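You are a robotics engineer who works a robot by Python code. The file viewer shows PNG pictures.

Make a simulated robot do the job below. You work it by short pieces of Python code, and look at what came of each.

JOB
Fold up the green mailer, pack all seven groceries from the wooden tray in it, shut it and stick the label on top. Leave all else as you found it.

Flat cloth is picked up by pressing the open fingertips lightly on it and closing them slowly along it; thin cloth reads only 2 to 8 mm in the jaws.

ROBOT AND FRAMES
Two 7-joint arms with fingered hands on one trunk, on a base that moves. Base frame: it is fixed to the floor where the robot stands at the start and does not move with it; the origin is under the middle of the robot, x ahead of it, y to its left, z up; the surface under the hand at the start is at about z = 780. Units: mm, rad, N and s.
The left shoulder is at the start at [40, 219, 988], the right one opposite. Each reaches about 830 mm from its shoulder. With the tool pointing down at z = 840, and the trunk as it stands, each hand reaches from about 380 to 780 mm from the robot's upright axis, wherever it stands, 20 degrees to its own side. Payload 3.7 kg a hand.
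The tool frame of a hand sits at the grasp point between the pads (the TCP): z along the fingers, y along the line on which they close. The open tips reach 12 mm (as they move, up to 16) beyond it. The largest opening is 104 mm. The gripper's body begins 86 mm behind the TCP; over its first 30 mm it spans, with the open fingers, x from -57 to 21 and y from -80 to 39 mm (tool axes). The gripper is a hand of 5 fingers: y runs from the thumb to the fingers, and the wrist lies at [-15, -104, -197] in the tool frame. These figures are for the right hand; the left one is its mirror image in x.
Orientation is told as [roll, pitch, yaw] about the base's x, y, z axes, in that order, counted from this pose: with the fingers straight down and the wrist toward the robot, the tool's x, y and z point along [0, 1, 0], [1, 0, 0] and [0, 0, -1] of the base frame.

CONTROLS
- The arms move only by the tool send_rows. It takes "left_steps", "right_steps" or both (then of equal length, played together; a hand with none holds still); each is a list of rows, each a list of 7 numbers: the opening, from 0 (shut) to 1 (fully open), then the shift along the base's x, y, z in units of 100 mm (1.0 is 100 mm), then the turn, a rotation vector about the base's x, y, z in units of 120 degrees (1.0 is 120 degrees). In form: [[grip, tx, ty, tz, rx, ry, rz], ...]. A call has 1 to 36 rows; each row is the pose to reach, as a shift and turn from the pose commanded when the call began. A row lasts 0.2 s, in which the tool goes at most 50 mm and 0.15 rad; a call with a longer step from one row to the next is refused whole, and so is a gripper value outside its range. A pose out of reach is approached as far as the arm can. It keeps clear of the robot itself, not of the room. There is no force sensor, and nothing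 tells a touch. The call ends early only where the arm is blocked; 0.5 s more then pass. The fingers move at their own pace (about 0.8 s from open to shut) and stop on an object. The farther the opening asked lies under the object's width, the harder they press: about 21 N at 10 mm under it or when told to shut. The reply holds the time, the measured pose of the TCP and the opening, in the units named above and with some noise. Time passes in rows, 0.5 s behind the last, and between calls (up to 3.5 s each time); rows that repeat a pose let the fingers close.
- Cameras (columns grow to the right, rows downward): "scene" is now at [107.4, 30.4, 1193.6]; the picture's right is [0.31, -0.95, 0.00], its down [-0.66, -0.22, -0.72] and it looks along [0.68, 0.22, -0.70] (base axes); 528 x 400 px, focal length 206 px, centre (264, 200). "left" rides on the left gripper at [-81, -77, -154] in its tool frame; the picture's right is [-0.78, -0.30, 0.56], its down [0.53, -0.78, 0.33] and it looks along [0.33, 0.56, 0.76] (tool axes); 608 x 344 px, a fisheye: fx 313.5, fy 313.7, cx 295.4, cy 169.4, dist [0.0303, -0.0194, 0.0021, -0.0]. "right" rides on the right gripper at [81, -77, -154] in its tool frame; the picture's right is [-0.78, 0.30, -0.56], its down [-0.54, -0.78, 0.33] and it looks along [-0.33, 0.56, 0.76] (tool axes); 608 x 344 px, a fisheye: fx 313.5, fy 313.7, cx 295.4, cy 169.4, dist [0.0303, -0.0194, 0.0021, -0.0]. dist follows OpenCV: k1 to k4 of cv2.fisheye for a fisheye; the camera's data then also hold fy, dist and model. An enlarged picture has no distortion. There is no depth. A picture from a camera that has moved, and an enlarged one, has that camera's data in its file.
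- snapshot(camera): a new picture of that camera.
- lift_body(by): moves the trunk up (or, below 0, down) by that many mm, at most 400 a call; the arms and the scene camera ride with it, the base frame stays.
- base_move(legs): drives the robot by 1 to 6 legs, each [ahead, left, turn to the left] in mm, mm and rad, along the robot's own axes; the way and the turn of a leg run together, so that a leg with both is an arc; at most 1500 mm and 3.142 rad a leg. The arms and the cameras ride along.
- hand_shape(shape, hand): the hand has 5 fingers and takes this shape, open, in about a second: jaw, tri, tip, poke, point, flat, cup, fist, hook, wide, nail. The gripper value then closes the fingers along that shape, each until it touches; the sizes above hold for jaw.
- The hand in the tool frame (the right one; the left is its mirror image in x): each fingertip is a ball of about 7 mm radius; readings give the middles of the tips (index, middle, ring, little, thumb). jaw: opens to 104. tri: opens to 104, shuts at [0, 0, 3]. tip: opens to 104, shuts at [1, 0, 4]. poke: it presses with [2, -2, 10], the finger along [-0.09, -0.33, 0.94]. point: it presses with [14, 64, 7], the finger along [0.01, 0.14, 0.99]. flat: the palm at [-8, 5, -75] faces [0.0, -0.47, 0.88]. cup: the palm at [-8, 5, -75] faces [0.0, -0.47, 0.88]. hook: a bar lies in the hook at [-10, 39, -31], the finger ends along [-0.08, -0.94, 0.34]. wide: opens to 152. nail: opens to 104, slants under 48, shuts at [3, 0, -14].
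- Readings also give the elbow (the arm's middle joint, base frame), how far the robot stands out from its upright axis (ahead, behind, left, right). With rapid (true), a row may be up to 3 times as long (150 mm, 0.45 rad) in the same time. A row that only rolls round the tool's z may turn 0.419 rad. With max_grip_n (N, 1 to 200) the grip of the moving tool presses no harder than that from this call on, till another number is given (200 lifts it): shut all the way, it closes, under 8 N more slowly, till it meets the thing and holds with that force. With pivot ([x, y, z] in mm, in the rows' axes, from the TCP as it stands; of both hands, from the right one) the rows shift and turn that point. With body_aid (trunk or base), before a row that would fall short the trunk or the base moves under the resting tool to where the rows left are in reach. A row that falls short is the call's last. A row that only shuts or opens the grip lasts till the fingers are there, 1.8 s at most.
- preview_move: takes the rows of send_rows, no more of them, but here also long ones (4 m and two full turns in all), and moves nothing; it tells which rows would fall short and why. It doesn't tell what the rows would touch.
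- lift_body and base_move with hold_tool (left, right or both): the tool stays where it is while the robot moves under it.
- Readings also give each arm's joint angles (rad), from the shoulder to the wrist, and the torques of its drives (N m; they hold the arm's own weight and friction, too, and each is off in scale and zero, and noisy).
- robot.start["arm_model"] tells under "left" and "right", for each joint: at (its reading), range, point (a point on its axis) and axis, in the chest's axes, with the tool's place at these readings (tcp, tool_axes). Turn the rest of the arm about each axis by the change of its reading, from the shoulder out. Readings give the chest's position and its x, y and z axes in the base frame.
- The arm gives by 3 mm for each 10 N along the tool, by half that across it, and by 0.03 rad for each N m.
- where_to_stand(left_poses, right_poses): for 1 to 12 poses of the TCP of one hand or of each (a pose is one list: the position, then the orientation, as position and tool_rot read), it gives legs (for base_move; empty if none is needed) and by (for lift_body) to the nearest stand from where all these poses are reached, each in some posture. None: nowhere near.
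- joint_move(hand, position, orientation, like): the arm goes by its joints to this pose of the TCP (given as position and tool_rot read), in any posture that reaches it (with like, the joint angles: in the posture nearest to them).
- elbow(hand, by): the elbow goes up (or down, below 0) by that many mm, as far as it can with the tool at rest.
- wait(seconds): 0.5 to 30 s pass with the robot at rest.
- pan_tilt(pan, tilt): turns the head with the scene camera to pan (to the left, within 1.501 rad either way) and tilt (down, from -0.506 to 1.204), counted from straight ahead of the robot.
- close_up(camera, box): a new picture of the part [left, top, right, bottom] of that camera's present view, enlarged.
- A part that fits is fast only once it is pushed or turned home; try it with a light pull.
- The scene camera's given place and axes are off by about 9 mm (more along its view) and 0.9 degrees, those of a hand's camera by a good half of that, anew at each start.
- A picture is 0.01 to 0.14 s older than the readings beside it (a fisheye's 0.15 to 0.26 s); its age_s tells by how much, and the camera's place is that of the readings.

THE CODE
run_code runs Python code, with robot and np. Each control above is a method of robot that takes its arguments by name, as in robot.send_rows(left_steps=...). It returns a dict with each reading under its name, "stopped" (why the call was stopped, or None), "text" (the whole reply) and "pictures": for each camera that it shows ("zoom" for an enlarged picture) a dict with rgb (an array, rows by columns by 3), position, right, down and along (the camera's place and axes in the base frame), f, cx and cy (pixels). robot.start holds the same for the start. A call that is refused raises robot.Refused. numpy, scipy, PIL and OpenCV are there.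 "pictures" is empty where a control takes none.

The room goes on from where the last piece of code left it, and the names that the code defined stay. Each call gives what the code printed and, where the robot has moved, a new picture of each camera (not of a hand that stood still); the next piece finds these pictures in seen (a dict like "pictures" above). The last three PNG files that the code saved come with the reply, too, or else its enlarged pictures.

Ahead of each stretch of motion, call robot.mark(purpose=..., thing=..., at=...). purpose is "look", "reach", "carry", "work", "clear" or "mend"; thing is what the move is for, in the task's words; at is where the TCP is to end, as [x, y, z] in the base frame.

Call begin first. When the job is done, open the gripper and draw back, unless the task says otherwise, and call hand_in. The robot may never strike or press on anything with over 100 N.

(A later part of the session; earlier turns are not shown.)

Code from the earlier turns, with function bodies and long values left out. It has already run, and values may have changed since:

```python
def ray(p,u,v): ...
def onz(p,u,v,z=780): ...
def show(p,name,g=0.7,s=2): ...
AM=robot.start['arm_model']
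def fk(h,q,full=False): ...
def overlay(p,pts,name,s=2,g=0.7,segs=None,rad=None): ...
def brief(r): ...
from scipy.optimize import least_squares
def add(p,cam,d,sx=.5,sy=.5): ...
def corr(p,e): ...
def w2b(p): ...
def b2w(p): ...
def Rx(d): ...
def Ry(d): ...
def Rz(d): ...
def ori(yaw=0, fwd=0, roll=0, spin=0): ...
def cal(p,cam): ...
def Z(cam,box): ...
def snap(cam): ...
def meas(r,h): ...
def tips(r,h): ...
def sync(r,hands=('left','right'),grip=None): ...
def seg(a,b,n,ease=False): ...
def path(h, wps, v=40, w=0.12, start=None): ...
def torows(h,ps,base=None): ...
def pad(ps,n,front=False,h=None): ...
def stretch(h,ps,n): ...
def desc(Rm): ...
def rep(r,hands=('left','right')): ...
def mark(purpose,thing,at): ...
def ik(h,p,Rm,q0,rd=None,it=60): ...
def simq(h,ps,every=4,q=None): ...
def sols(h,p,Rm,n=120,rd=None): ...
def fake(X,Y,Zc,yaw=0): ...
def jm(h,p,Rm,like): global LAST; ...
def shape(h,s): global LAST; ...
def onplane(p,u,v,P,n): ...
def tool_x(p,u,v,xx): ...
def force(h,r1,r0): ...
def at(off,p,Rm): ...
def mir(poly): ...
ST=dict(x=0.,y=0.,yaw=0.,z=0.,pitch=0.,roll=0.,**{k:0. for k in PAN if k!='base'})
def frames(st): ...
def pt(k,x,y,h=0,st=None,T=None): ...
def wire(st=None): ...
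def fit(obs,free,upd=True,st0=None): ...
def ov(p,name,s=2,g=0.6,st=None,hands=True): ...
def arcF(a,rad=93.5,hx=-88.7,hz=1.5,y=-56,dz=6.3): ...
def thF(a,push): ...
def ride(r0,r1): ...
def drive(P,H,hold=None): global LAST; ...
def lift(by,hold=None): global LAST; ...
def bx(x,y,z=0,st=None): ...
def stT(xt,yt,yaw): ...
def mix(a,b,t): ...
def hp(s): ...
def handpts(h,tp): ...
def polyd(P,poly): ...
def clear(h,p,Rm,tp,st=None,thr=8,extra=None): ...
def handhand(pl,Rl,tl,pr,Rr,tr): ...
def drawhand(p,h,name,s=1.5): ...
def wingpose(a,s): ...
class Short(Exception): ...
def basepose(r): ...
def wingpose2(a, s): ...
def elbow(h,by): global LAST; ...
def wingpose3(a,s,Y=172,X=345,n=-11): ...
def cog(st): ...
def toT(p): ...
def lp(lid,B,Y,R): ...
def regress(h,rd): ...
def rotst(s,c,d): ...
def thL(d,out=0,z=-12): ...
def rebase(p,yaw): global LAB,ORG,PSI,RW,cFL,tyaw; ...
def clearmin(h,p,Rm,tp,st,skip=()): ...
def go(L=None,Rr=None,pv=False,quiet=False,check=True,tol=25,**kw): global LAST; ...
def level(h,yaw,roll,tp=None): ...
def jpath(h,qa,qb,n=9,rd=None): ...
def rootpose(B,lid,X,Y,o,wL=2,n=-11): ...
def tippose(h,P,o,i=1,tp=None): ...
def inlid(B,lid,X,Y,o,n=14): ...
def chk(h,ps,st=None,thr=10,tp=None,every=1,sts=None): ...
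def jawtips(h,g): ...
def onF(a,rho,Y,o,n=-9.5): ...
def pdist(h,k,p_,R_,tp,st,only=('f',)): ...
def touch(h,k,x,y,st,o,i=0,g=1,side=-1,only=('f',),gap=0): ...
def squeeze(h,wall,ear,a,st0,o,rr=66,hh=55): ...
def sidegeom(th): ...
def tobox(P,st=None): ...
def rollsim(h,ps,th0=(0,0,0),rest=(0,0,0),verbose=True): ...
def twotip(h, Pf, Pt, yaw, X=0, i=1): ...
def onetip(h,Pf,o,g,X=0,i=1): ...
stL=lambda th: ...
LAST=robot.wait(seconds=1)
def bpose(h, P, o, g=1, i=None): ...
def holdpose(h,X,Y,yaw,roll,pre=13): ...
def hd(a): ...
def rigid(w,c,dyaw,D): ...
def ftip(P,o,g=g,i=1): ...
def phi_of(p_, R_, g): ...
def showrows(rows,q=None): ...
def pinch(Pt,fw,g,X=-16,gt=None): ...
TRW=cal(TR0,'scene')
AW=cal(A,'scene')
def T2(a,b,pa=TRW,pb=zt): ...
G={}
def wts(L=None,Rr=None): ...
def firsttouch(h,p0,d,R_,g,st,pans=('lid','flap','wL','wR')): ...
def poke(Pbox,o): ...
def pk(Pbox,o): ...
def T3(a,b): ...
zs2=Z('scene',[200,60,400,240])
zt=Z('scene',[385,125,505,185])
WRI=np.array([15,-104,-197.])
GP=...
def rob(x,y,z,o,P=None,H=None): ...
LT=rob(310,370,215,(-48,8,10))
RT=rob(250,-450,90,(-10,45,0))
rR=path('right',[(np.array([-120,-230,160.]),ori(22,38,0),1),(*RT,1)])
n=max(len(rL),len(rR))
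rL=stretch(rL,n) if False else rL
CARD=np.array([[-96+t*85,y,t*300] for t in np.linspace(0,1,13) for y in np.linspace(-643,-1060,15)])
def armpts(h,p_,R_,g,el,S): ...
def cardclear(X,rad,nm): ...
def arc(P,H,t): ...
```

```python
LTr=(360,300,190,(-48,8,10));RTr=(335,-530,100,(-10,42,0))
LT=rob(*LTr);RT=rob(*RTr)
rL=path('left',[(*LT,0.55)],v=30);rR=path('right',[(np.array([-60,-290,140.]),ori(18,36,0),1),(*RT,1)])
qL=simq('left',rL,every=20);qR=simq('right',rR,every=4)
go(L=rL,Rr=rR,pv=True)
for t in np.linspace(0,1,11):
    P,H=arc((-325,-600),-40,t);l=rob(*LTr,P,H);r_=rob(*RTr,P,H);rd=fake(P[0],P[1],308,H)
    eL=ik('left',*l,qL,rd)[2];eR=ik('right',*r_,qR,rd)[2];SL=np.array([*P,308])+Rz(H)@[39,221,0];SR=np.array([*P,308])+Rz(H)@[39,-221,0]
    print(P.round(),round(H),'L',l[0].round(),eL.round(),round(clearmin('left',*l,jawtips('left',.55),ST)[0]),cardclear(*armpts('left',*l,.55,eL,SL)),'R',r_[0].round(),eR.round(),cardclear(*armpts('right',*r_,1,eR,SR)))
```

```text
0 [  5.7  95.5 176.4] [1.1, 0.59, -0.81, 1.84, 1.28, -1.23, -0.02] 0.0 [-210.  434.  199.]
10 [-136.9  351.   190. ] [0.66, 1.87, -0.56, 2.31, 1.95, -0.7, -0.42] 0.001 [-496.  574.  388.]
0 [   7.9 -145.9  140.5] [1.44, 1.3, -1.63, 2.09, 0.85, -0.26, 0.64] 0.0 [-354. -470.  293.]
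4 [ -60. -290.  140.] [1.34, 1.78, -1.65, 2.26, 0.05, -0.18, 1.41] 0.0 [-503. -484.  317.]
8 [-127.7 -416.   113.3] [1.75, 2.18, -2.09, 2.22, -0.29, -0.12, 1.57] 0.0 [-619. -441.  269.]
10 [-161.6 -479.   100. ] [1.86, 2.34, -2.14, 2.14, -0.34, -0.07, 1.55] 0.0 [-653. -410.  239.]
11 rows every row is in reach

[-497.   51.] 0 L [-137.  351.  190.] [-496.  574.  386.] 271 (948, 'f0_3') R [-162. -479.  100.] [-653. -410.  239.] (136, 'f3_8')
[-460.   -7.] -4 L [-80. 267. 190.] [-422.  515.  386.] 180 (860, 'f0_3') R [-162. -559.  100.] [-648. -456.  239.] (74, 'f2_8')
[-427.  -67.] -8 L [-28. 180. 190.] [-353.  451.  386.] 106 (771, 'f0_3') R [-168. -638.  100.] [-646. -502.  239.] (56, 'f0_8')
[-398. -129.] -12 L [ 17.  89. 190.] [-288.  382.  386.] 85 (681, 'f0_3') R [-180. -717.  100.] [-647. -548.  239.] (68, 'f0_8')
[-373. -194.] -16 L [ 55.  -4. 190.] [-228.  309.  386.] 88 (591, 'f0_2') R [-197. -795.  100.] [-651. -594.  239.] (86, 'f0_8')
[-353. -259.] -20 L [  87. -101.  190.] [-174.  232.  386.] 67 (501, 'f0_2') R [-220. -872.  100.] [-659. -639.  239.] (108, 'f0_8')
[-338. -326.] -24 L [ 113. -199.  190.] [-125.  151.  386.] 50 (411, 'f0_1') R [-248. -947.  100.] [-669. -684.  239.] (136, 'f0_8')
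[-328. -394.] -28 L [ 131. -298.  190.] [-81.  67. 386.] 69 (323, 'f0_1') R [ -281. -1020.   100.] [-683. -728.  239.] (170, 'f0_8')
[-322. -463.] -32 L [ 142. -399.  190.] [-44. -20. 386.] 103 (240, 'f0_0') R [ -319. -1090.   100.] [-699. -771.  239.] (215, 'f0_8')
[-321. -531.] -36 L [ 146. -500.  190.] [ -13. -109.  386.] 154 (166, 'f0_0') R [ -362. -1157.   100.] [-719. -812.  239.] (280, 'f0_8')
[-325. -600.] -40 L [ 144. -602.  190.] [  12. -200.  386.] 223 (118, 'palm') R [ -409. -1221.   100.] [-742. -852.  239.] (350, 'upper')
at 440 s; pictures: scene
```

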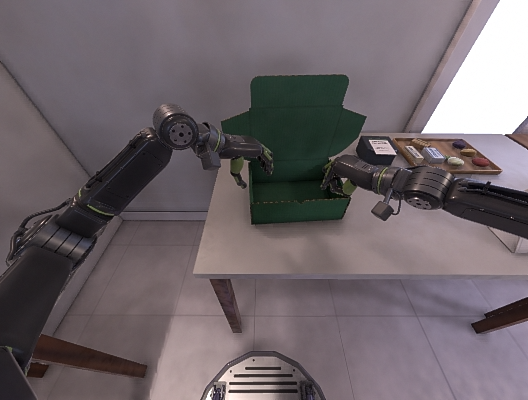

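```python
RT=rob(325,-530,100,(-10,42,0));rR=path('right',[(np.array([-65,-290,140.]),ori(18,36,0),1),(*RT,1)])
mark('clear','green mailer',RT[0])
go(L=rL,Rr=rR)
mark('look','way to the wooden tray',RT[0])
r=robot.pan_tilt(pan=-0.7,tilt=1.15);LAST=r
ps=snap('scene');show(ps,'s.png',g=0.7,s=2);print(ps['position'],ps['along'])
```

```text
t 443.4 stopped None
 left p [-137.1  351.9  188.6] err [-0.2  0.9 -1.4] yfr [-48.    8.1  10. ] w 56.2 jaw q [0.72, 1.83, -0.6, 2.3, 1.91, -0.75, -0.39] elb [-492.  579.  370.]
 right p [-174.4 -479.5  100.7] err [-2.8 -0.5  0.7] yfr [-10.1  42.1  -0.1] w 0.0 poke q [1.85, 2.37, -2.13, 2.14, -0.21, -0.04, 1.42] elb [-662. -398.  242.]
[-431.2   12.   484.4] [ 0.3 -0.3 -0.9]
at 445 s; pictures: scene, right, left, s.png
```

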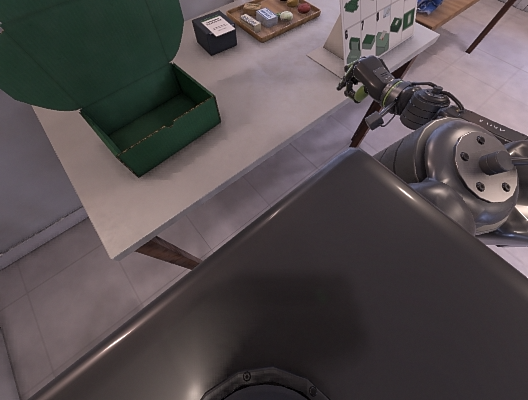

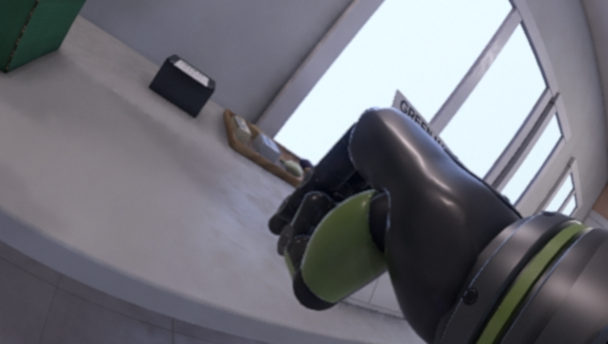

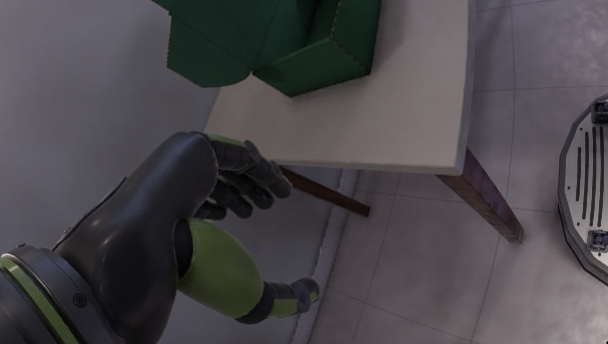

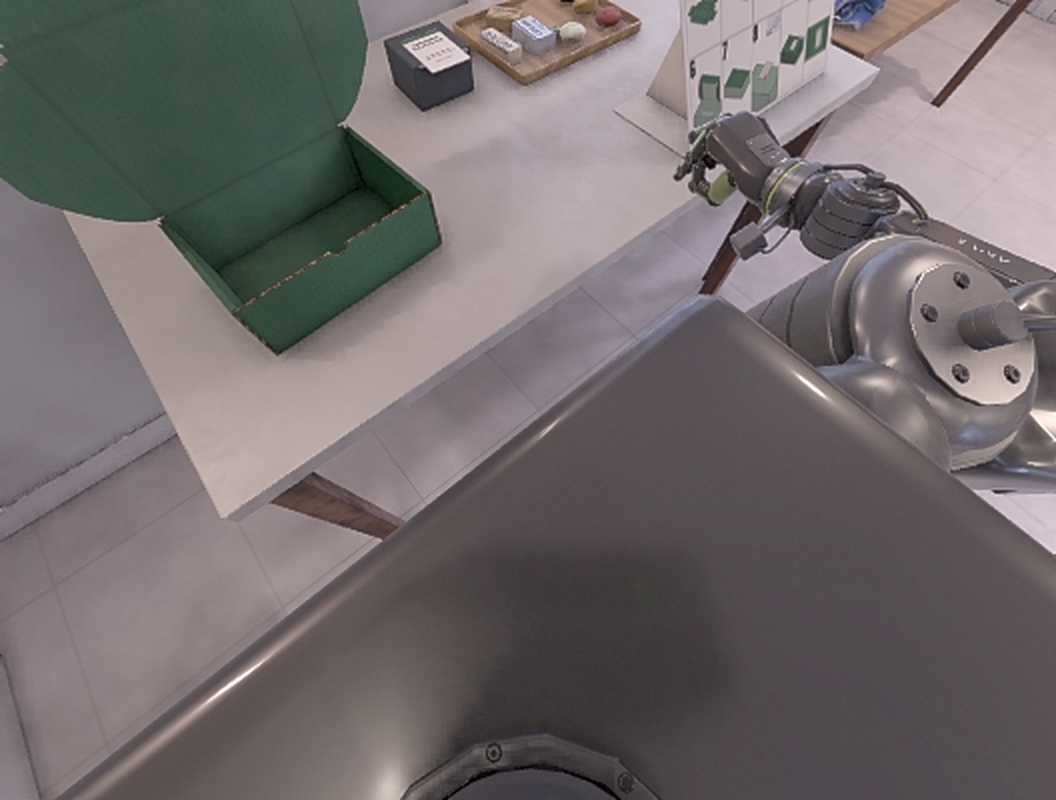

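```python
p0,h0=basepose(LAST)
for z in (360,380,400): print('corner',(Rz(h0).T@(onz(ps,712/2,297/2,z)-p0)).round(),(Rz(h0).T@(onz(ps,300/2,595/2,z)-p0)).round())
print('foot',onz(ps,613/2,108/2,2).round(),onz(ps,648/2,93/2,2).round(),onz(ps,688/2,158/2,2).round())
pr=snap('right');print('cardtop',onplane(pr,398,90,*([np.array([0,-643,0.]),np.array([0,1,0.])])) if True else '')
CARD=np.vstack([np.array([[-96+t*85,y,t*305] for t in np.linspace(0,1,16) for y in np.linspace(-643,-1060,18)]),np.array([[95-t*110,y,t*280] for t in np.linspace(0,1,12) for y in (-700,-740,-780,-850)])])
STD=(-335,-610,-40,295);rd=fake(STD[0],STD[1],STD[3],STD[2]);SL=np.array([STD[0],STD[1],STD[3]])+Rz(STD[2])@[39.3,220.9,0]
l=rob(*LTr,STD[:2],STD[2]);l=[l[0]+[0,0,STD[3]-308],l[1],.55];q0=LAST['left_joint angles']
for k,(p_,o) in GP.items():
    rows=path('left',[(np.array(p_)+[0,0,70],ori(*o),.55),(np.array(p_,float),ori(*o),.55)],start=l);q=q0;mc=(999,'')
    for w in rows:
        q,e,el=ik('left',w[0],w[1],q,rd);mc=min(mc,cardclear(*armpts('left',w[0],w[1],.55,el,SL)))
    print(k,int(np.linalg.norm(np.array(p_)+ori(*o)@WRI-SL)),round(e,3),np.round(q,1).tolist(),el.round(),mc)
```

```text
corner [  98. -156.  360.] [106.   9. 360.]
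corner [  93. -138.  380.] [100.   1. 380.]
corner [  89. -119.  400.] [ 93.  -7. 400.]
foot [  95. -643.    2.] [  85. -729.    2.] [ -90. -644.    2.]
cardtop [  47.7 -643.   263.2]
butter 484 0.0 [0.7, 1.2, -0.6, 1.4, 1.5, -1.1, -0.9] [  94. -309.  205.] (121, 'cam')
cream 486 0.0 [0.7, 1.0, -0.6, 1.4, 1.3, -1.1, -0.8] [ 106. -354.  176.] (110, 'cam')
thyme 534 0.0 [0.9, 0.8, -0.7, 1.1, 0.8, -1.0, -0.2] [ 124. -427.  171.] (102, 'cam')
fennel 467 0.0 [0.8, 0.9, -0.6, 1.5, 1.2, -1.1, -0.6] [ 110. -388.  159.] (97, 'cam')
purA 571 0.0 [1.1, 0.4, -0.7, 0.9, 0.1, -1.1, 0.9] [ 108. -565.  165.] (61, 'upper')
purB 574 0.0 [1.1, 0.5, -0.7, 0.8, 0.8, -0.8, -0.0] [ 121. -524.  169.] (85, 'upper')
purC 611 0.003 [1.3, 0.3, -0.6, 0.1, 1.4, -0.9, -1.6] [ 125. -587.  242.] (48, 'upper')
red 469 0.0 [0.9, 0.5, -0.8, 1.5, 0.3, -1.4, 1.0] [ 101. -496.  125.] (41, 'cam')
box1 478 0.036 [2.4, 2.5, -1.5, 1.5, 0.9, -1.3, -0.6] [-166. -211.  111.] (124, 'palm')
box2 349 0.558 [2.9, 2.5, -1.3, 2.1, 0.5, -1.9, -0.8] [ -81. -282.   53.] (119, 'palm')
at 445 s; pictures: none, as the robot has not moved
```

```python
print(onplane(AW,777/2,42/2,np.array([0,-1060,0.]),np.array([0,1,0.])), onplane(TRW,797/2,175/2,np.array([0,-643,0.]),np.array([0,1,0.])), onplane(ps,679/2,0,np.array([0,-643,0.]),np.array([0,1,0.])))
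zr=Z('right',[370,60,490,180]);show(zr,'r.png',s=1.2)
for STD in [(-335,-610,-40,295),(-305,-630,-22,295),(-290,-650,-12,295)]:
    rd=fake(STD[0],STD[1],STD[3],STD[2]);SL=np.array([STD[0],STD[1],STD[3]])+Rz(STD[2])@[39.3,220.9,0]
    print(STD,SL.round(),int(np.linalg.norm(np.array(GP['purA'][0])+ori(*GP['purA'][1])@WRI-SL)))
    for o in [(4,0,15),(4,0,0),(35,0,0),(-40,0,0),(-86,0,10)]:
        s=sols('left',bx(20,0,24),ori(*o),n=40,rd=rd);s.sort(key=lambda a:-a[0])
        print('  ',o,len(s),[(round(a[0],2),np.round(a[1],1).tolist(),a[2].round().tolist()) for a in s[:2]])
```

```text
[   53.4 -1060.    264.2] [  40.8 -643.   235.1] [  11.6 -643.   185.1]
(-335, -610, -40, 295) [-163. -466.  295.] 571
   (4, 0, 15) 28 [(np.float64(0.67), [2.0, 1.0, 1.7, 1.7, -1.0, -1.2, -2.3], [118.0, -336.0, 352.0]), (np.float64(0.57), [1.6, 1.0, 1.8, 1.7, 2.3, 1.4, 0.9], [131.0, -355.0, 295.0])]
   (4, 0, 0) 22 [(np.float64(0.7), [2.2, 1.2, 1.5, 1.5, -1.2, -1.3, -2.1], [89.0, -289.0, 361.0]), (np.float64(0.45), [1.6, 1.2, 1.8, 1.5, -1.0, -1.6, -2.0], [111.0, -311.0, 291.0])]
   (35, 0, 0) 26 [(np.float64(0.72), [2.0, 1.0, 1.7, 1.7, 2.1, 1.1, 1.4], [121.0, -342.0, 354.0]), (np.float64(0.53), [1.4, 1.0, 1.9, 1.7, 2.3, 1.3, 1.6], [135.0, -368.0, 266.0])]
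   (-40, 0, 0) 21 [(np.float64(0.44), [-0.2, 1.8, -2.1, 1.0, -1.8, -1.5, -2.4], [34.0, -229.0, 355.0]), (np.float64(0.4), [-0.1, 1.8, -2.2, 1.0, -1.9, -1.5, -2.4], [30.0, -226.0, 359.0])]
   (-86, 0, 10) 17 [(np.float64(0.38), [1.5, 2.0, -2.1, 0.6, -0.4, 1.6, 0.7], [-75.0, -164.0, 299.0]), (np.float64(0.29), [1.5, 2.1, -2.1, 0.6, 2.6, -1.7, -2.4], [-80.0, -163.0, 291.0])]
(-305, -630, -22, 295) [-186. -440.  295.] 604
   (4, 0, 15) 34 [(np.float64(0.67), [2.0, 0.7, 1.9, 1.8, 2.1, 1.0, 0.7], [87.0, -317.0, 396.0]), (np.float64(0.54), [-0.4, 0.6, 1.3, 1.8, 0.7, -1.5, -0.5], [-189.0, -220.0, 69.0])]
   (4, 0, 0) 27 [(np.float64(0.66), [1.8, 0.8, 1.8, 1.6, 2.0, 1.4, 1.1], [90.0, -296.0, 347.0]), (np.float64(0.57), [2.4, 0.9, 1.8, 1.6, -1.5, -1.0, -2.2], [28.0, -249.0, 427.0])]
   (35, 0, 0) 29 [(np.float64(0.7), [1.8, 0.6, 1.9, 1.8, -1.0, -1.1, -1.7], [114.0, -351.0, 341.0]), (np.float64(0.63), [1.4, 0.5, 1.8, 1.8, -0.7, -1.4, -1.4], [118.0, -376.0, 239.0])]
   (-40, 0, 0) 23 [(np.float64(0.64), [2.3, 1.1, 1.9, 1.1, -2.0, -1.4, -2.4], [12.0, -211.0, 381.0]), (np.float64(0.63), [0.4, 1.9, -1.5, 1.1, 0.2, 1.0, 1.2], [-110.0, -147.0, 381.0])]
   (-86, 0, 10) 18 [(np.float64(0.51), [0.3, 1.7, -1.3, 0.8, -0.1, 1.5, 0.6], [-76.0, -148.0, 333.0]), (np.float64(0.5), [0.4, 1.7, -1.4, 0.8, -0.1, 1.5, 0.6], [-79.0, -146.0, 331.0])]
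(-290, -650, -12, 295) [-206. -442.  295.] 619
   (4, 0, 15) 27 [(np.float64(0.66), [-0.5, 0.9, 1.0, 1.7, 0.9, -1.3, -0.3], [-233.0, -182.0, 121.0]), (np.float64(0.6), [1.2, 2.0, -1.6, 1.7, 1.3, -0.5, 0.2], [-238.0, -132.0, 335.0])]
   (4, 0, 0) 29 [(np.float64(0.69), [-0.5, 0.9, 1.0, 1.5, 1.1, -1.3, -0.4], [-220.0, -174.0, 131.0]), (np.float64(0.62), [1.2, 1.9, -1.6, 1.5, 2.0, -0.6, -0.3], [-233.0, -131.0, 328.0])]
   (35, 0, 0) 30 [(np.float64(0.76), [1.5, 0.4, 1.8, 1.7, -0.8, -1.2, -1.4], [103.0, -376.0, 275.0]), (np.float64(0.62), [1.0, 2.0, -1.5, 1.7, 1.2, -0.6, 0.9], [-225.0, -133.0, 349.0])]
   (-40, 0, 0) 27 [(np.float64(0.83), [1.0, 1.7, -1.5, 1.0, -0.5, 1.1, 1.6], [-167.0, -131.0, 314.0]), (np.float64(0.78), [0.3, 1.8, -1.0, 1.0, -0.2, 1.0, 1.4], [-144.0, -138.0, 348.0])]
   (-86, 0, 10) 16 [(np.float64(0.39), [1.5, 1.5, -2.0, 0.6, -0.6, 1.6, 0.8], [-99.0, -147.0, 287.0]), (np.float64(0.36), [1.0, 1.5, -1.3, 0.6, -0.7, 1.6, 0.8], [-103.0, -146.0, 277.0])]
at 445 s; pictures: r.png
```

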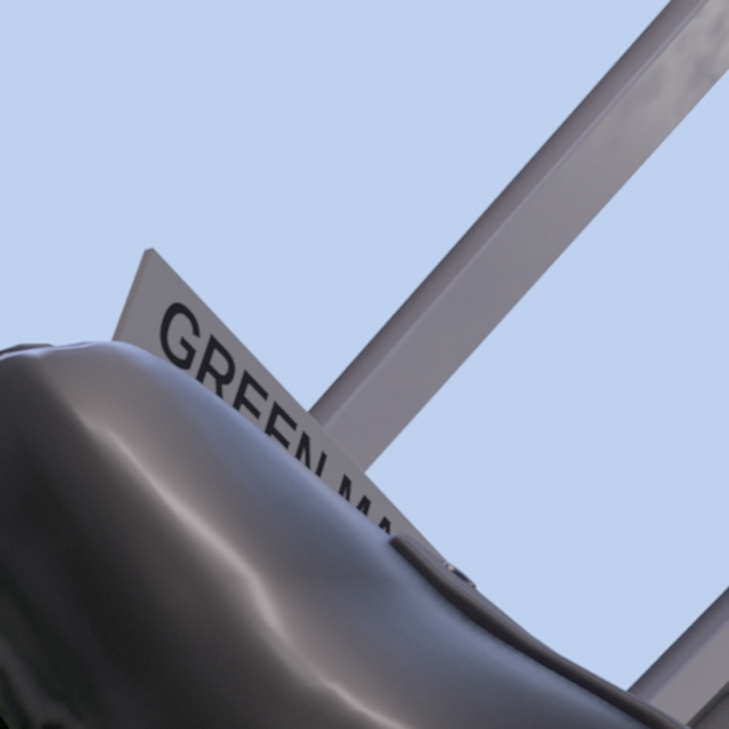

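```python
CARD=np.vstack([np.array([[-96+t*149,y,t*266] for t in np.linspace(0,1,18) for y in np.linspace(-643,-1060,18)]),np.array([[88-t*40,y,t*250] for t in np.linspace(0,1,12) for y in (-725,-780,-850)])])
def track(rows,q,rd,SL,h='left'):
    mc=(999,'');em=0;mg=9;rg=np.array(AM[h]['range']);zmin=999
    for w in rows:
        q,e,el=ik(h,w[0],w[1],q,rd);em=max(em,e);mg=min(mg,np.min(np.minimum(q-rg[:,0],rg[:,1]-q)));zmin=min(zmin,el[2])
        mc=min(mc,cardclear(*armpts(h,w[0],w[1],.55,el,SL)))
    return q,round(em,3),round(mg,2),mc,el.round()
def evalstand(X,Y,H,Zc,verbose=False):
    rd=fake(X,Y,Zc,H);SL=np.array([X,Y,Zc])+Rz(H)@[39.3,220.9,0]
    l=rob(*LTr,(X,Y),H);l=[l[0]+[0,0,Zc-308],l[1],.55];q=LAST['left_joint angles'];out=[]
    for nm,p_,o,pb,ob in [('but',(358,-584,27),(-88,-5,15),bx(36,50,24),(4,-5,15)),('pur',(440,-833,25),(-35,22,0),bx(-30,-65,22),(4,10,0)),('red',(305,-830,25),(-35,10,0),bx(-30,65,22),(4,10,0))]:
        p_=np.array(p_,float);r1=path('left',[(p_+[-10,10,70],ori(*o),.55),(p_,ori(*o),.55)],start=l,v=60,w=.2)
        q,*a=track(r1,q,rd,SL)
        r2=path('left',[(p_+[-10,10,70],ori(*o),.55),(np.array([150,-380,150.]),ori((o[0]+ob[0])/2,5,5),.55),(pb+[-10,0,115],ori(*ob),.55),(pb,ori(*ob),.55)],start=r1[-1],v=60,w=.2)
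        q,*b=track(r2,q,rd,SL);qb=q
        r3=path('left',[(pb+[-10,0,115],ori(*ob),.55),(np.array([150,-380,150.]),ori(-25,5,5),.55)],start=r2[-1],v=60,w=.2);q,*c=track(r3,q,rd,SL);l=r3[-1]
        out.append((nm,a[:3],b[:2],round(qb[1],2)))
        if verbose: print(nm,a,b,np.round(qb,2))
    return SL.round(),int(np.linalg.norm(np.array([440,-833,25])+ori(-35,22,0)@WRI-SL)),out
for H in (-12,-20,-28):
    X=-156-(100*np.cos(np.radians(H))+135*abs(np.sin(np.radians(H))))-15
    for Y in (-600,-650):
        print((round(X),Y,H),evalstand(X,Y,H,270))
```

```text
(-297, -600, -12) (array([-213., -392.,  270.]), 626, [('but', [np.float64(0.0), np.float64(0.31), (179, 'cam')], [np.float64(0.0), np.float64(0.25)], np.float64(1.98)), ('pur', [np.float64(1.441), np.float64(0.03), (60, 'cam')], [np.float64(1.34), np.float64(0.03)], np.float64(0.58)), ('red', [np.float64(1.16), np.float64(0.03), (11, 'cam')], [np.float64(1.067), np.float64(0.03)], np.float64(0.75))])
(-297, -650, -12) (array([-213., -442.,  270.]), 601, [('but', [np.float64(0.001), np.float64(0.35), (166, 'cam')], [np.float64(0.001), np.float64(0.32)], np.float64(1.92)), ('pur', [np.float64(1.253), np.float64(0.03), (60, 'cam')], [np.float64(1.144), np.float64(0.03)], np.float64(0.6)), ('red', [np.float64(0.947), np.float64(0.03), (11, 'cam')], [np.float64(0.846), np.float64(0.03)], np.float64(0.84))])
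(-311, -600, -20) (array([-199., -406.,  270.]), 607, [('but', [np.float64(0.001), np.float64(0.35), (166, 'f0_0')], [np.float64(0.001), np.float64(0.22)], np.float64(2.09)), ('pur', [np.float64(1.203), np.float64(0.03), (60, 'cam')], [np.float64(1.091), np.float64(0.03)], np.float64(0.44)), ('red', [np.float64(0.908), np.float64(0.03), (11, 'cam')], [np.float64(0.806), np.float64(0.03)], np.float64(0.65))])
(-311, -650, -20) (array([-199., -456.,  270.]), 582, [('but', [np.float64(0.001), np.float64(0.4), (141, 'palm')], [np.float64(0.001), np.float64(0.26)], np.float64(2.03)), ('pur', [np.float64(1.075), np.float64(0.03), (60, 'cam')], [np.float64(1.049), np.float64(0.03)], np.float64(2.32)), ('red', [np.float64(0.85), np.float64(0.03), (11, 'cam')], [np.float64(0.85), np.float64(0.03)], np.float64(2.23))])
(-323, -600, -28) (array([-184., -423.,  270.]), 586, [('but', [np.float64(0.001), np.float64(0.4), (138, 'palm')], [np.float64(0.001), np.float64(0.1)], np.float64(2.2)), ('pur', [np.float64(0.941), np.float64(0.03), (60, 'cam')], [np.float64(0.811), np.float64(0.03)], np.float64(0.37)), ('red', [np.float64(0.626), np.float64(0.03), (11, 'cam')], [np.float64(0.508), np.float64(0.03)], np.float64(0.61))])
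(-323, -650, -28) (array([-184., -473.,  270.]), 562, [('but', [np.float64(0.001), np.float64(0.4), (118, 'palm')], [np.float64(0.001), np.float64(0.11)], np.float64(2.14)), ('pur', [np.float64(0.824), np.float64(0.03), (60, 'cam')], [np.float64(0.82), np.float64(0.03)], np.float64(2.54)), ('red', [np.float64(0.0), np.float64(0.15), (11, 'cam')], [np.float64(0.01), np.float64(0.03)], np.float64(2.45))])
at 445 s; pictures: none, as the robot has not moved
```

```python
def cyc(p_,o,pb,ob,g=.55):
    p_=np.array(p_,float);hv=p_+[-8,8,75];R_=ori(*o);Rb=ori(*ob)
    v1=(np.array([max(290,min(p_[0],330)),-520,140.]),ori(max(o[0],-60),o[1]*.5+3,o[2]*.7),g)
    v2=(np.array([140,-275,150.]),ori(-32,3,5),g)
    return [(p_,R_,g),(hv,R_,g),v1,v2,(pb+[-8,0,112],Rb,g),(pb,Rb,g)]
def evalstand(X,Y,H,Zc,verbose=False):
    rd=fake(X,Y,Zc,H);SL=np.array([X,Y,Zc])+Rz(H)@[39.3,220.9,0]
    l=rob(*LTr,(X,Y),H);l=[l[0]+[0,0,Zc-308],l[1],.55];q=LAST['left_joint angles'];out=[];back=[]
    for nm,p_,o,pb,ob in [('but',(358,-584,27),(-88,-5,15),bx(36,50,24),(4,-5,15)),('pur',(440,-833,25),(-35,22,0),bx(-30,-65,22),(4,10,0)),('red',(305,-830,25),(-45,10,0),bx(-30,65,22),(4,10,0))]:
        w=cyc(p_,o,pb,ob);r1=path('left',back+([w[2]] if back else [])+[w[1],w[0]],start=l)
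        if verbose:
            qq=q
            for r_ in r1[::2]: qq,e,el=ik('left',r_[0],r_[1],qq,rd);print('  ',r_[0].round(),np.round(qq,1).tolist(),round(e,2),el.round())
        q,*a=track(r1,q,rd,SL);r2=path('left',w[1:],start=w[0]);q,*b=track(r2,q,rd,SL)
        cl=min(clearmin('left',r_[0],r_[1],jawtips('left',.45),ST) for r_ in r2[:-4:2])
        out.append((nm,a[:3],b[:2],np.round(q,1).tolist(),round(cl[0]),cl[1]));l=w[-1];back=[w[4],w[3]]
    return SL.round(),out
print(*evalstand(-311,-650,-20,270,True),sep='\n')
```

```text
[ 161. -503.  145.] [0.6, 1.6, -0.4, 2.2, 1.8, -0.9, -0.4] 0.0 [ -81. -165.  287.]
   [ 224. -528.  131.] [0.8, 1.2, -0.4, 2.0, 1.5, -1.3, -0.5] 0.0 [  -1. -225.  190.]
   [ 287. -552.  116.] [1.0, 0.9, -0.5, 1.7, 1.4, -1.4, -0.7] 0.0 [  47. -284.  174.]
   [ 350. -576.  102.] [1.1, 0.7, -0.7, 1.3, 1.3, -1.5, -0.9] 0.0 [  84. -345.  183.]
   [ 358. -584.   27.] [1.0, 0.7, -0.7, 1.2, 1.3, -1.3, -1.0] 0.0 [  75. -351.  153.]
   [139.   4.  61.] [0.7, 2.1, -1.3, 1.4, 2.0, -0.5, -0.4] 0.0 [-184. -162.  383.]
   [134.   4. 136.] [0.7, 2.2, -1.2, 1.4, 2.1, -0.7, -0.4] 0.0 [-204. -172.  406.]
   [136. -76. 140.] [0.8, 2.3, -1.2, 1.6, 2.1, -0.7, -0.4] 0.0 [-231. -177.  413.]
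   [ 137. -156.  144.] [0.8, 2.3, -1.1, 1.8, 2.1, -0.7, -0.5] 0.0 [-247. -177.  410.]
   [ 139. -235.  148.] [0.9, 2.3, -1.1, 2.0, 2.2, -0.7, -0.5] 0.0 [-248. -174.  402.]
   [ 164. -306.  149.] [0.8, 2.2, -0.9, 2.1, 2.1, -0.6, -0.4] 0.0 [-214. -169.  400.]
   [ 211. -367.  146.] [0.5, 2.0, -0.7, 2.0, 1.9, -0.5, -0.1] 0.0 [-152. -171.  396.]
   [ 259. -428.  144.] [0.1, 1.9, -0.2, 2.0, 1.7, -0.6, 0.2] 0.0 [ -87. -177.  364.]
   [ 306. -489.  141.] [-0.5, 2.0, 0.3, 1.8, 1.6, -0.4, 0.3] 0.0 [ -27. -219.  387.]
   [ 341. -554.  136.] [-0.7, 2.2, 0.4, 1.7, 1.6, -0.3, 0.6] 0.0 [  20. -282.  417.]
   [ 364. -622.  127.] [-0.9, 2.4, 0.5, 1.6, 1.2, -0.2, 1.0] 0.0 [  55. -337.  417.]
   [ 387. -689.  118.] [-1.1, 2.5, 0.7, 1.5, 1.1, -0.3, 1.1] 0.0 [  85. -382.  389.]
   [ 409. -757.  109.] [-1.1, 2.5, 0.9, 1.3, 1.1, -0.4, 1.1] 0.37 [  91. -386.  377.]
   [ 432. -825.  100.] [-1.1, 2.5, 0.9, 1.2, 1.0, -0.4, 1.3] 0.78 [  91. -387.  377.]
   [ 440. -833.   25.] [-1.1, 2.5, 0.8, 1.2, 0.5, -0.3, 1.9] 1.01 [  91. -385.  375.]
   [  82. -116.   59.] [-0.4, 0.6, 1.5, 1.9, 1.0, -1.7, -0.4] 0.0 [-215. -250.   32.]
   [  77. -116.  134.] [-0.4, 0.8, 1.6, 1.9, 1.1, -1.8, -0.3] 0.0 [-193. -214.   69.]
   [  98. -169.  139.] [-0.3, 0.8, 1.5, 2.0, 1.2, -1.8, -0.3] 0.0 [-181. -208.   77.]
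   [ 119. -222.  145.] [-0.3, 0.9, 1.3, 2.0, 1.3, -1.8, -0.3] 0.0 [-163. -200.   91.]
   [ 140. -275.  150.] [-0.3, 1.0, 1.1, 2.1, 1.4, -1.8, -0.3] 0.0 [-141. -189.  114.]
   [ 181. -336.  148.] [-0.2, 1.1, 0.9, 2.1, 1.4, -1.6, -0.1] 0.0 [-115. -182.  141.]
   [ 222. -398.  145.] [-0.1, 1.3, 0.5, 2.0, 1.5, -1.3, -0.0] 0.0 [ -86. -172.  196.]
   [ 264. -459.  142.] [-0.3, 1.8, 0.3, 1.9, 1.8, -0.7, -0.0] 0.0 [ -55. -188.  353.]
   [ 305. -520.  140.] [-0.6, 2.1, 0.5, 1.7, 2.0, -0.5, -0.1] 0.0 [  -2. -241.  390.]
   [ 303. -596.  130.] [-0.7, 2.3, 0.5, 1.7, 2.0, -0.3, 0.2] 0.0 [  28. -303.  427.]
   [ 301. -671.  120.] [-0.8, 2.5, 0.5, 1.7, 1.7, -0.3, 0.6] 0.0 [  53. -368.  441.]
   [ 299. -746.  110.] [-1.1, 2.5, 1.0, 1.6, 1.4, -0.5, 0.8] 0.01 [  91. -387.  378.]
   [ 297. -822.  100.] [-1.1, 2.5, 1.0, 1.5, 1.3, -0.6, 0.9] 0.42 [  90. -388.  380.]
   [ 305. -830.   25.] [-1.1, 2.5, 0.9, 1.5, 1.0, -0.4, 1.3] 0.64 [  91. -386.  377.]
[-199. -456.  270.]
[('but', [np.float64(0.001), np.float64(0.31), (132, 'f0_0')], [np.float64(0.0), np.float64(0.27)], [0.7, 2.0, -1.4, 1.4, 2.0, -0.4, -0.4], 5, 'lid:f1_2'), ('pur', [np.float64(1.006), np.float64(0.03), (126, 'fore')], [np.float64(0.885), np.float64(0.03)], [-0.3, 0.5, 1.4, 1.9, 1.0, -1.6, -0.5], 21, 'wR:f3_0'), ('red', [np.float64(0.643), np.float64(0.03), (80, 'fore')], [np.float64(0.526), np.float64(0.03)], [-0.6, 0.8, 1.5, 1.3, 1.2, -1.4, -0.7], 20, 'wR:palm')]
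at 445 s; pictures: none, as the robot has not moved
```

```python
def fitell(obs,c0,yaws=(-90,-45,0,45),zf=6,eq=True):
    rays=[ray(p_,u/s,v/s) for p_,s,pts in obs for u,v in pts];res=[]
    def f(x):
        a,b,c=x[2],x[3],x[4];C=np.array([x[0],x[1],zf+c]);M=np.diag([1/a,1/b,1/c])@Rz(x[5]).T;o=[]
        for o_,d in rays:
            O=M@(o_-C);D=M@d;D/=np.linalg.norm(D);o.append((np.linalg.norm(np.cross(O,D))-1)*b)
        return np.r_[o,(b-c-1)*(0.3 if eq else 0.03)]
    for y in yaws:
        s=least_squares(f,[*c0[:2],26,17,16,y]);res.append((round(s.cost,2),s.x.round(1)))
    res.sort(key=lambda r:r[0]);return res
OUT={'pur':[(592,305),(610,283),(650,273),(690,279),(712,303),(714,320),(697,340),(665,345),(625,337),(600,320)],
'yel':[(660,378),(675,357),(715,346),(765,349),(798,365),(808,380),(795,400),(755,416),(710,412),(675,398)],
'red':[(761,455),(775,435),(815,425),(865,429),(905,448),(919,470),(905,492),(860,503),(810,498),(775,480)],
'fen':[(552,452),(565,430),(600,419),(645,425),(682,447),(695,470),(682,490),(640,501),(595,494),(562,474)]}
O2={'pur':[(708,207),(718,185),(745,166),(720,230),(750,242),(780,246)],'yel':[(768,277),(778,255),(805,237),(782,298),(815,310)],'fen':[(619,412),(635,380),(690,362),(745,377),(766,408),(750,441),(695,462),(640,446)]}
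for k in OUT:
    obs=[(zt,2,OUT[k])]+([(TRW,2,O2[k])] if k in O2 else [])
    print(k,fitell(obs,G[k])[:3])
```

```text
pur [(np.float64(2.48), array([ 436.2, -832.3,   24.7,   15.9,   16.8, -127.6])), (np.float64(2.48), array([ 436.2, -832.3,   24.7,   15.9,   16.8,   52.4])), (np.float64(2.48), array([ 436.2, -832.3,   24.7,   15.9,   16.8,   52.4]))]
yel [(np.float64(1.53), array([ 372. , -829.5,   28.4,   16.3,   15.9, -107.7])), (np.float64(1.53), array([ 372. , -829.5,   28.4,   16.3,   15.9,   72.3])), (np.float64(9.92), array([ 371. , -828.3,   14.6,   27.5,   16.4,  -22. ]))]
red [(np.float64(0.1), array([ 301.7, -828. ,   27.8,   17.6,   16.7, -118.1])), (np.float64(0.1), array([ 301.7, -828. ,   27.8,   17.6,   16.7,   61.9])), (np.float64(0.1), array([ 301.7, -828. ,   27.8,   17.6,   16.7,   61.9]))]
fen [(np.float64(2.55), array([ 305.7, -731.7,   26.2,   20.9,   15.7, -126.9])), (np.float64(2.55), array([ 305.7, -731.7,   26.2,   20.9,   15.7,   53.1])), (np.float64(5.74), array([ 306.6, -732.3,   23.2,   26. ,   15.2,  -37.6]))]
at 445 s; pictures: none, as the robot has not moved
```

```python
def swivel(h,p_,R_,q,rd,dz):
    q=np.array(q,float);z0=ik(h,p_,R_,q,rd)[2][2]
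    for _ in range(60):
        P,Q,pts,axs=fk(h,q,True);J=np.vstack([np.cross(axs,P-pts).T/300,axs.T]);n=np.linalg.svd(J)[2][-1]
        z=ik(h,p_,R_,q,rd)[2][2]
        if abs(z-z0-dz)<6: break
        q1,e1,el1=ik(h,p_,R_,q+n*0.06,rd);q2,e2,el2=ik(h,p_,R_,q-n*0.06,rd)
        q=q1 if abs(el1[2]-z0-dz)<abs(el2[2]-z0-dz) else q2
    return q
ITEMS=[('but',(358,-584,27),(-88,-5,15),(30,50,24),(4,-5,15)),('cre',(350,-666,20),(-86,0,15),(30,-55,17),(4,0,15)),('thy',(446,-672,17),(-52,0,20),(30,-55,42),(4,0,20)),
('fen',(305,-733,22),(-88,0,10),(-30,65,19),(4,0,10)),('red',(302,-828,23),(-35,5,0),(-30,0,20),(4,5,0)),('yel',(372,-830,23),(-22,12,0),(-30,-65,20),(4,12,0)),('pur',(436,-832,25),(-38,22,0),(40,0,50),(4,22,0))]
def corridor(fw): return [(np.array([320,-540,135.]),ori(-50,fw,5),.55),(np.array([150,-280,140.]),ori(-22,fw,5),.55)]
def simall(X,Y,H,Zc,dz,fw,verbose=False):
    rd=fake(X,Y,Zc,H);SL=np.array([X,Y,Zc])+Rz(H)@[39.3,220.9,0];rg=np.array(AM['left']['range'])
    l=rob(*LTr,(X,Y),H);l=[l[0]+[0,0,Zc-308],l[1],.55];q=swivel('left',l[0],l[1],LAST['left_joint angles'],rd,dz);v1,v2=corridor(fw);back=[];worst=dict(e=0,mg=9,card=999,elz=999)
    for nm,p_,o,pb,ob in ITEMS:
        p_=np.array(p_,float);R_=ori(*o);Rb=ori(*ob);pb=bx(*pb);hv=(p_+[-8,8,70],R_,.55);hb=(np.array([pb[0]-8,pb[1],130]),Rb,.55)
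        rows=path('left',back+[hv,(p_,R_,.55),hv,v1,v2,hb,(pb,Rb,.55)],start=l,v=48,w=.14);l=rows[-1];back=[hb,v2,v1]
        for i,w in enumerate(rows):
            q,e,el=ik('left',w[0],w[1],q,rd);mg=np.minimum(q-rg[:,0],rg[:,1]-q)
            if e>0.02: return ('fail',nm,i,w[0].round(),np.round(q,1).tolist())
            if mg.min()<worst['mg']: worst['mg']=round(mg.min(),2);worst['j']=(nm,mg.argmin()+1)
            if el[0]>-230: worst['elz']=min(worst['elz'],round(el[2]))
            if w[0][1]<-600: worst['card']=min(worst['card'],cardclear(*armpts('left',w[0],w[1],.55,el,SL))[0])
            if verbose and i%3==0: print(nm,i,w[0].round(),np.round(q,1).tolist(),el.round())
    return worst
import time;t0=time.time()
for H,Y in [(-12,-680),(-20,-660),(-28,-640)]:
    X=-156-(100*np.cos(np.radians(H))+135*abs(np.sin(np.radians(H))))-15
    for Zc in (270,340):
        for dz,fw in [(0,8),(-150,8),(-150,22)]:
            print((round(X),Y,H,Zc,dz,fw),simall(X,Y,H,Zc,dz,fw))
print(time.time()-t0)
```

```text
(-297, -680, -12, 270, 0, 8) ('fail', 'cre', 20, array([ 342., -658.,   90.]), [-1.1, 2.5, 0.9, 1.3, 2.5, -0.7, -1.2])
(-297, -680, -12, 270, -150, 8) {'e': 0, 'mg': np.float64(0.03), 'card': 36, 'elz': 74, 'j': ('pur', np.int64(3))}
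(-297, -680, -12, 270, -150, 22) ('fail', 'red', 18, array([ 311., -633.,  121.]), [2.4, 0.6, -2.5, 1.8, 2.6, 0.0, -0.4])
(-297, -680, -12, 340, 0, 8) ('fail', 'cre', 18, array([ 333., -611.,  108.]), [-1.1, 2.5, 0.7, 1.4, 2.7, -0.4, -1.1])
(-297, -680, -12, 340, -150, 8) ('fail', 'pur', 17, array([ 382., -702.,  112.]), [2.0, 0.3, -2.5, 1.3, 2.3, 0.0, -0.0])
(-297, -680, -12, 340, -150, 22) ('fail', 'red', 17, array([ 316., -587.,  128.]), [2.1, 0.8, -2.5, 1.7, 2.4, 0.0, -0.5])
(-311, -660, -20, 270, 0, 8) ('fail', 'cre', 21, array([ 346., -662.,   55.]), [-1.1, 2.5, 0.7, 1.3, 2.7, -0.5, -1.3])
(-311, -660, -20, 270, -150, 8) ('fail', 'yel', 46, array([  82., -116.,   57.]), [2.6, 2.5, -1.7, 1.9, 1.1, -1.5, -0.4])
(-311, -660, -20, 270, -150, 22) ('fail', 'yel', 47, array([  85., -116.,   20.]), [2.3, 2.5, -1.8, 1.9, 1.3, -1.1, -0.3])
(-311, -660, -20, 340, 0, 8) ('fail', 'thy', 14, array([ 350., -571.,  123.]), [-0.9, 2.5, 0.1, 1.6, 0.6, 0.1, 1.5])
(-311, -660, -20, 340, -150, 8) ('fail', 'yel', 45, array([  80., -116.,   93.]), [2.2, 2.5, -1.8, 1.9, 1.3, -1.0, -0.3])
(-311, -660, -20, 340, -150, 22) ('fail', 'pur', 14, array([ 335., -581.,  129.]), [2.2, 1.0, -2.5, 1.7, 2.4, 0.0, -0.7])
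(-323, -640, -28, 270, 0, 8) ('fail', 'cre', 22, array([ 350., -666.,   20.]), [-1.1, 2.4, 0.6, 1.3, 2.8, -0.4, -1.3])
(-323, -640, -28, 270, -150, 8) ('fail', 'yel', 45, array([  80., -116.,   93.]), [2.8, 2.5, -1.4, 2.0, 1.0, -1.8, -0.4])
(-323, -640, -28, 270, -150, 22) ('fail', 'red', 48, array([ 80., -51.,  20.]), [2.4, 2.5, -1.6, 1.6, 1.2, -1.4, -0.5])
(-323, -640, -28, 340, 0, 8) ('fail', 'thy', 17, array([ 438., -664.,   87.]), [-1.1, 2.5, 0.5, 1.1, 1.9, -0.3, 0.0])
(-323, -640, -28, 340, -150, 8) ('fail', 'red', 43, array([  98., -127.,  133.]), [2.3, 2.5, -1.6, 1.9, 1.3, -1.4, -0.4])
(-323, -640, -28, 340, -150, 22) ('fail', 'fen', 38, array([ 138., -238.,  139.]), [1.9, 2.5, -1.8, 2.1, 1.6, -0.7, -0.4])
11.453403949737549
at 445 s; pictures: none, as the robot has not moved
```

```python
t0=time.time()
for H,Y in [(-8,-700),(-16,-680),(-25,-660)]:
    X=-156-(100*np.cos(np.radians(H))+135*abs(np.sin(np.radians(H))))-15
    for Zc in (320,380):
        for dz,fw in [(-220,10),(-280,10),(-280,22),(150,5)]:
            print((round(X),Y,H,Zc,dz,fw),simall(X,Y,H,Zc,dz,fw))
print(time.time()-t0)
```

```text
(-289, -700, -8, 320, -220, 10) ('fail', 'pur', 18, array([ 397., -743.,  106.]), [1.9, 0.2, -2.5, 1.2, 2.1, 0.0, 0.2])
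(-289, -700, -8, 320, -280, 10) ('fail', 'pur', 18, array([ 397., -743.,  106.]), [1.9, 0.2, -2.5, 1.2, 2.1, 0.0, 0.2])
(-289, -700, -8, 320, -280, 22) ('fail', 'red', 18, array([ 311., -633.,  121.]), [2.2, 0.6, -2.5, 1.7, 2.8, 0.1, -0.7])
(-289, -700, -8, 320, 150, 5) ('fail', 'but', 6, array([ 350., -576.,   97.]), [-1.1, 2.5, 0.7, 1.2, 2.7, -0.7, -1.5])
(-289, -700, -8, 380, -220, 10) ('fail', 'red', 18, array([ 311., -633.,  121.]), [2.1, 0.4, -2.5, 1.6, 2.7, 0.1, -0.5])
(-289, -700, -8, 380, -280, 10) ('fail', 'red', 18, array([ 311., -633.,  121.]), [2.1, 0.4, -2.5, 1.6, 2.7, 0.1, -0.5])
(-289, -700, -8, 380, -280, 22) ('fail', 'red', 18, array([ 311., -633.,  121.]), [2.0, 0.6, -2.5, 1.7, 2.8, 0.2, -0.8])
(-289, -700, -8, 380, 150, 5) ('fail', 'but', 5, array([ 316., -558.,  121.]), [-1.1, 2.5, 0.6, 1.4, 2.8, -0.5, -1.5])
(-304, -680, -16, 320, -220, 10) {'e': 0, 'mg': np.float64(0.03), 'card': 45, 'elz': 188, 'j': ('pur', np.int64(3))}
(-304, -680, -16, 320, -280, 10) {'e': 0, 'mg': np.float64(0.03), 'card': 45, 'elz': 188, 'j': ('pur', np.int64(3))}
(-304, -680, -16, 320, -280, 22) ('fail', 'red', 17, array([ 316., -587.,  128.]), [2.3, 0.9, -2.5, 1.8, 2.5, 0.0, -0.6])
(-304, -680, -16, 320, 150, 5) ('fail', 'but', 6, array([ 354., -580.,   62.]), [-1.1, 2.5, 0.6, 1.2, 2.8, -0.6, -1.5])
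(-304, -680, -16, 380, -220, 10) ('fail', 'pur', 15, array([ 351., -621.,  124.]), [2.0, 0.7, -2.5, 1.5, 2.2, 0.0, -0.2])
(-304, -680, -16, 380, -280, 10) ('fail', 'pur', 15, array([ 351., -621.,  124.]), [2.0, 0.7, -2.5, 1.5, 2.2, 0.0, -0.2])
(-304, -680, -16, 380, -280, 22) ('fail', 'but', 17, array([ 296., -503.,  136.]), [2.1, 1.3, -2.5, 1.8, 2.2, -0.0, -0.7])
(-304, -680, -16, 380, 150, 5) ('fail', 'but', 6, array([ 350., -576.,   97.]), [-1.1, 2.5, 0.6, 1.2, 2.8, -0.6, -1.6])
(-319, -660, -25, 320, -220, 10) ('fail', 'yel', 43, array([  95., -157.,  132.]), [2.4, 2.5, -1.6, 2.0, 1.3, -1.4, -0.3])
(-319, -660, -25, 320, -280, 10) ('fail', 'yel', 43, array([  95., -157.,  132.]), [2.4, 2.5, -1.6, 2.0, 1.3, -1.4, -0.3])
(-319, -660, -25, 320, -280, 22) ('fail', 'yel', 42, array([ 113., -198.,  135.]), [2.1, 2.5, -1.7, 2.1, 1.5, -1.0, -0.3])
(-319, -660, -25, 320, 150, 5) ('fail', 'but', 7, array([ 358., -584.,   27.]), [-1.1, 2.4, 0.5, 1.3, 2.8, -0.5, -1.6])
(-319, -660, -25, 380, -220, 10) ('fail', 'yel', 43, array([  95., -157.,  132.]), [1.8, 2.5, -1.8, 1.9, 1.5, -0.7, -0.3])
(-319, -660, -25, 380, -280, 10) ('fail', 'yel', 43, array([  95., -157.,  132.]), [1.8, 2.5, -1.8, 1.9, 1.5, -0.7, -0.3])
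(-319, -660, -25, 380, -280, 22) {'e': 0, 'mg': np.float64(0.03), 'card': 55, 'elz': 277, 'j': ('pur', np.int64(2))}
(-319, -660, -25, 380, 150, 5) ('fail', 'but', 5, array([ 350., -576.,   97.]), [-1.1, 2.3, 0.5, 1.3, 2.8, -0.5, -1.5])
22.05930471420288
at 445 s; pictures: none, as the robot has not moved
```

```python
print('wood corner',[onz(ps,866/2,58/2,z).round() for z in (0,-50)],[onz(AW,945/2,447/2,z).round() for z in (0,-50)])
STD=(-306,-675,-16)
RTr=(175,-540,-60,(-20,32,0));RT=rob(*RTr)
rR=path('right',[(np.array([-255,-490,50.]),ori(-15,38,0),1),(*RT,1)]);qR=simq('right',rR,every=2);go(Rr=rR,pv=True)
qL=LAST['left_joint angles']
for t in np.linspace(0,1,11):
    P,H=arc(STD[:2],STD[2],t);l=rob(*LTr,P,H);r_=rob(*RTr,P,H);rd=fake(P[0],P[1],308,H)
    eL=ik('left',*l,qL,rd)[2];eR=ik('right',*r_,qR,rd)[2];SL=np.array([*P,308])+Rz(H)@[39,221,0];SR=np.array([*P,308])+Rz(H)@[39,-221,0]
    Xr=armpts('right',*r_,1,eR,SR)
    print(P.round(),round(H),'L',l[0].round(),eL.round(),round(clearmin('left',*l,jawtips('left',.55),ST)[0]),cardclear(*armpts('left',*l,.55,eL,SL)),'R',r_[0].round(),eR.round(),'maxX',round((Xr[0][:,0]+Xr[1]).max()))
```

```text
wood corner [array([ -120., -1169.,     0.]), array([  -88., -1291.,   -50.])] [array([ -115., -1172.,     0.]), array([  -91., -1257.,   -50.])]
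0 [-199.4 -482.7   83.3] [1.84, 2.45, -2.15, 2.16, -0.23, -0.01, 1.4] 0.0 [-682. -384.  234.]
2 [-255. -490.   50.] [1.82, 2.54, -2.2, 2.14, -0.18, 0.07, 1.27] 0.116 [-700. -363.  235.]
3 [-272.2 -489.5   22.5] [1.83, 2.54, -2.26, 2.11, -0.01, 0.09, 1.04] 0.178 [-699. -362.  229.]
4 [-289.3 -489.1   -5. ] [1.83, 2.54, -2.33, 2.07, 0.3, 0.12, 0.68] 0.206 [-699. -362.  228.]
5 [-306.5 -488.6  -32.5] [1.78, 2.54, -2.42, 2.02, 0.83, 0.21, 0.16] 0.144 [-703. -361.  238.]
6 [-323.7 -488.1  -60. ] [1.72, 2.54, -2.53, 1.96, 1.15, 0.36, -0.12] 0.002 [-708. -359.  254.]
7 rows every row is in reach

[-499.   52.] 0 L [-139.  352.  190.] [-497.  578.  376.] 272 (955, 'f0_3') R [-324. -488.  -60.] [-708. -359.  254.] maxX -266
[-471.  -18.] -2 L [-102.  272.  190.] [-454.  507.  376.] 192 (871, 'f0_3') R [-310. -563.  -60.] [-691. -423.  254.] maxX -253
[-444.  -89.] -3 L [-68. 191. 190.] [-413.  436.  376.] 123 (787, 'f0_3') R [-299. -638.  -60.] [-676. -487.  254.] maxX -242
[-420. -160.] -5 L [-36. 109. 190.] [-374.  364.  376.] 90 (702, 'f0_3') R [-290. -713.  -60.] [-663. -552.  254.] maxX -234
[-397. -232.] -6 L [ -6.  26. 190.] [-337.  290.  376.] 87 (618, 'f0_3') R [-283. -788.  -60.] [-651. -617.  254.] maxX -227
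[-377. -305.] -8 L [ 21. -58. 190.] [-302.  216.  376.] 82 (533, 'f0_3') R [-279. -864.  -60.] [-642. -682.  254.] maxX -223
[-359. -378.] -10 L [  46. -142.  190.] [-269.  140.  376.] 83 (448, 'f0_3') R [-276. -940.  -60.] [-634. -748.  254.] maxX -221
[-342. -452.] -11 L [  69. -227.  190.] [-238.   64.  376.] 79 (364, 'f0_2') R [ -276. -1015.   -60.] [-628. -814.  254.] maxX -221
[-328. -526.] -13 L [  89. -313.  190.] [-210.  -13.  376.] 97 (280, 'f0_2') R [ -277. -1091.   -60.] [-624. -880.  254.] maxX -223
[-316. -600.] -14 L [ 107. -399.  190.] [-183.  -91.  376.] 147 (199, 'f0_2') R [ -281. -1167.   -60.] [-621. -946.  254.] maxX -228
[-306. -675.] -16 L [ 123. -486.  190.] [-159. -170.  376.] 189 (123, 'f0_1') R [ -287. -1242.   -60.] [ -621. -1012.   254.] maxX -234
at 445 s; pictures: scene
```

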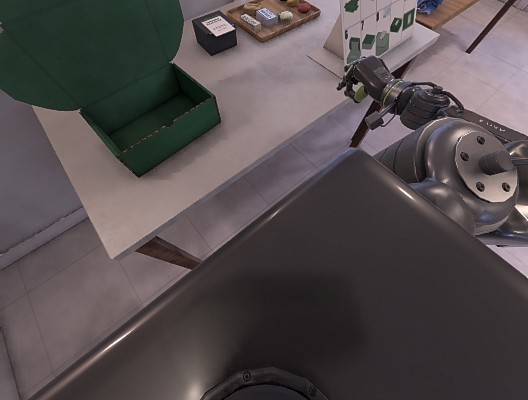

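```python
RT=rob(232,-545,55,(-16,38,0))
mark('clear','instruction card',RT[0])
go(Rr=path('right',[(*RT,1)],v=30))
mark('reach','groceries on the wooden tray',rob(*LTr,STD[:2],STD[2])[0])
LAST=robot.pan_tilt(pan=0.62,tilt=0.72)
r=drive(STD[:2],STD[2]);print(r['text'].split('time:')[0])
ps=snap('scene');ov(ps,'s.png',g=0.7)
```

```text
t 447.8 stopped None
 right p [-268.2 -492.4   55.1] err [-1.5  0.7  0.1] yfr [-15.8  38.2   0. ] w 0.0 poke q [1.51, 2.47, -2.21, 2.15, 1.35, 0.32, -0.13] elb [-694. -378.  313.]
leg [295.60066795536795, -694.5149723845044, -0.2797246577807783]
(array([-308.8, -684.3,    0. ]), np.float64(-16.13885943996757))
t 454.0 stopped None
 left p [ 124.1 -496.6  187.8] err [-0.7  1.6 -2.2] yfr [-64.1   8.1  10. ] w 56.2 jaw q [0.73, 1.83, -0.61, 2.31, 1.9, -0.75, -0.38] elb [-151. -176.  371.]
 right p [ -237.6 -1268.9    55.5] err [-2.9  3.9  0.5] yfr [-32.1  38.   -0. ] w 0.0 poke q [1.51, 2.48, -2.2, 2.15, 1.35, 0.32, -0.13] elb [ -615. -1042.   311.]
at 454 s; pictures: scene, right, left, s.png
```

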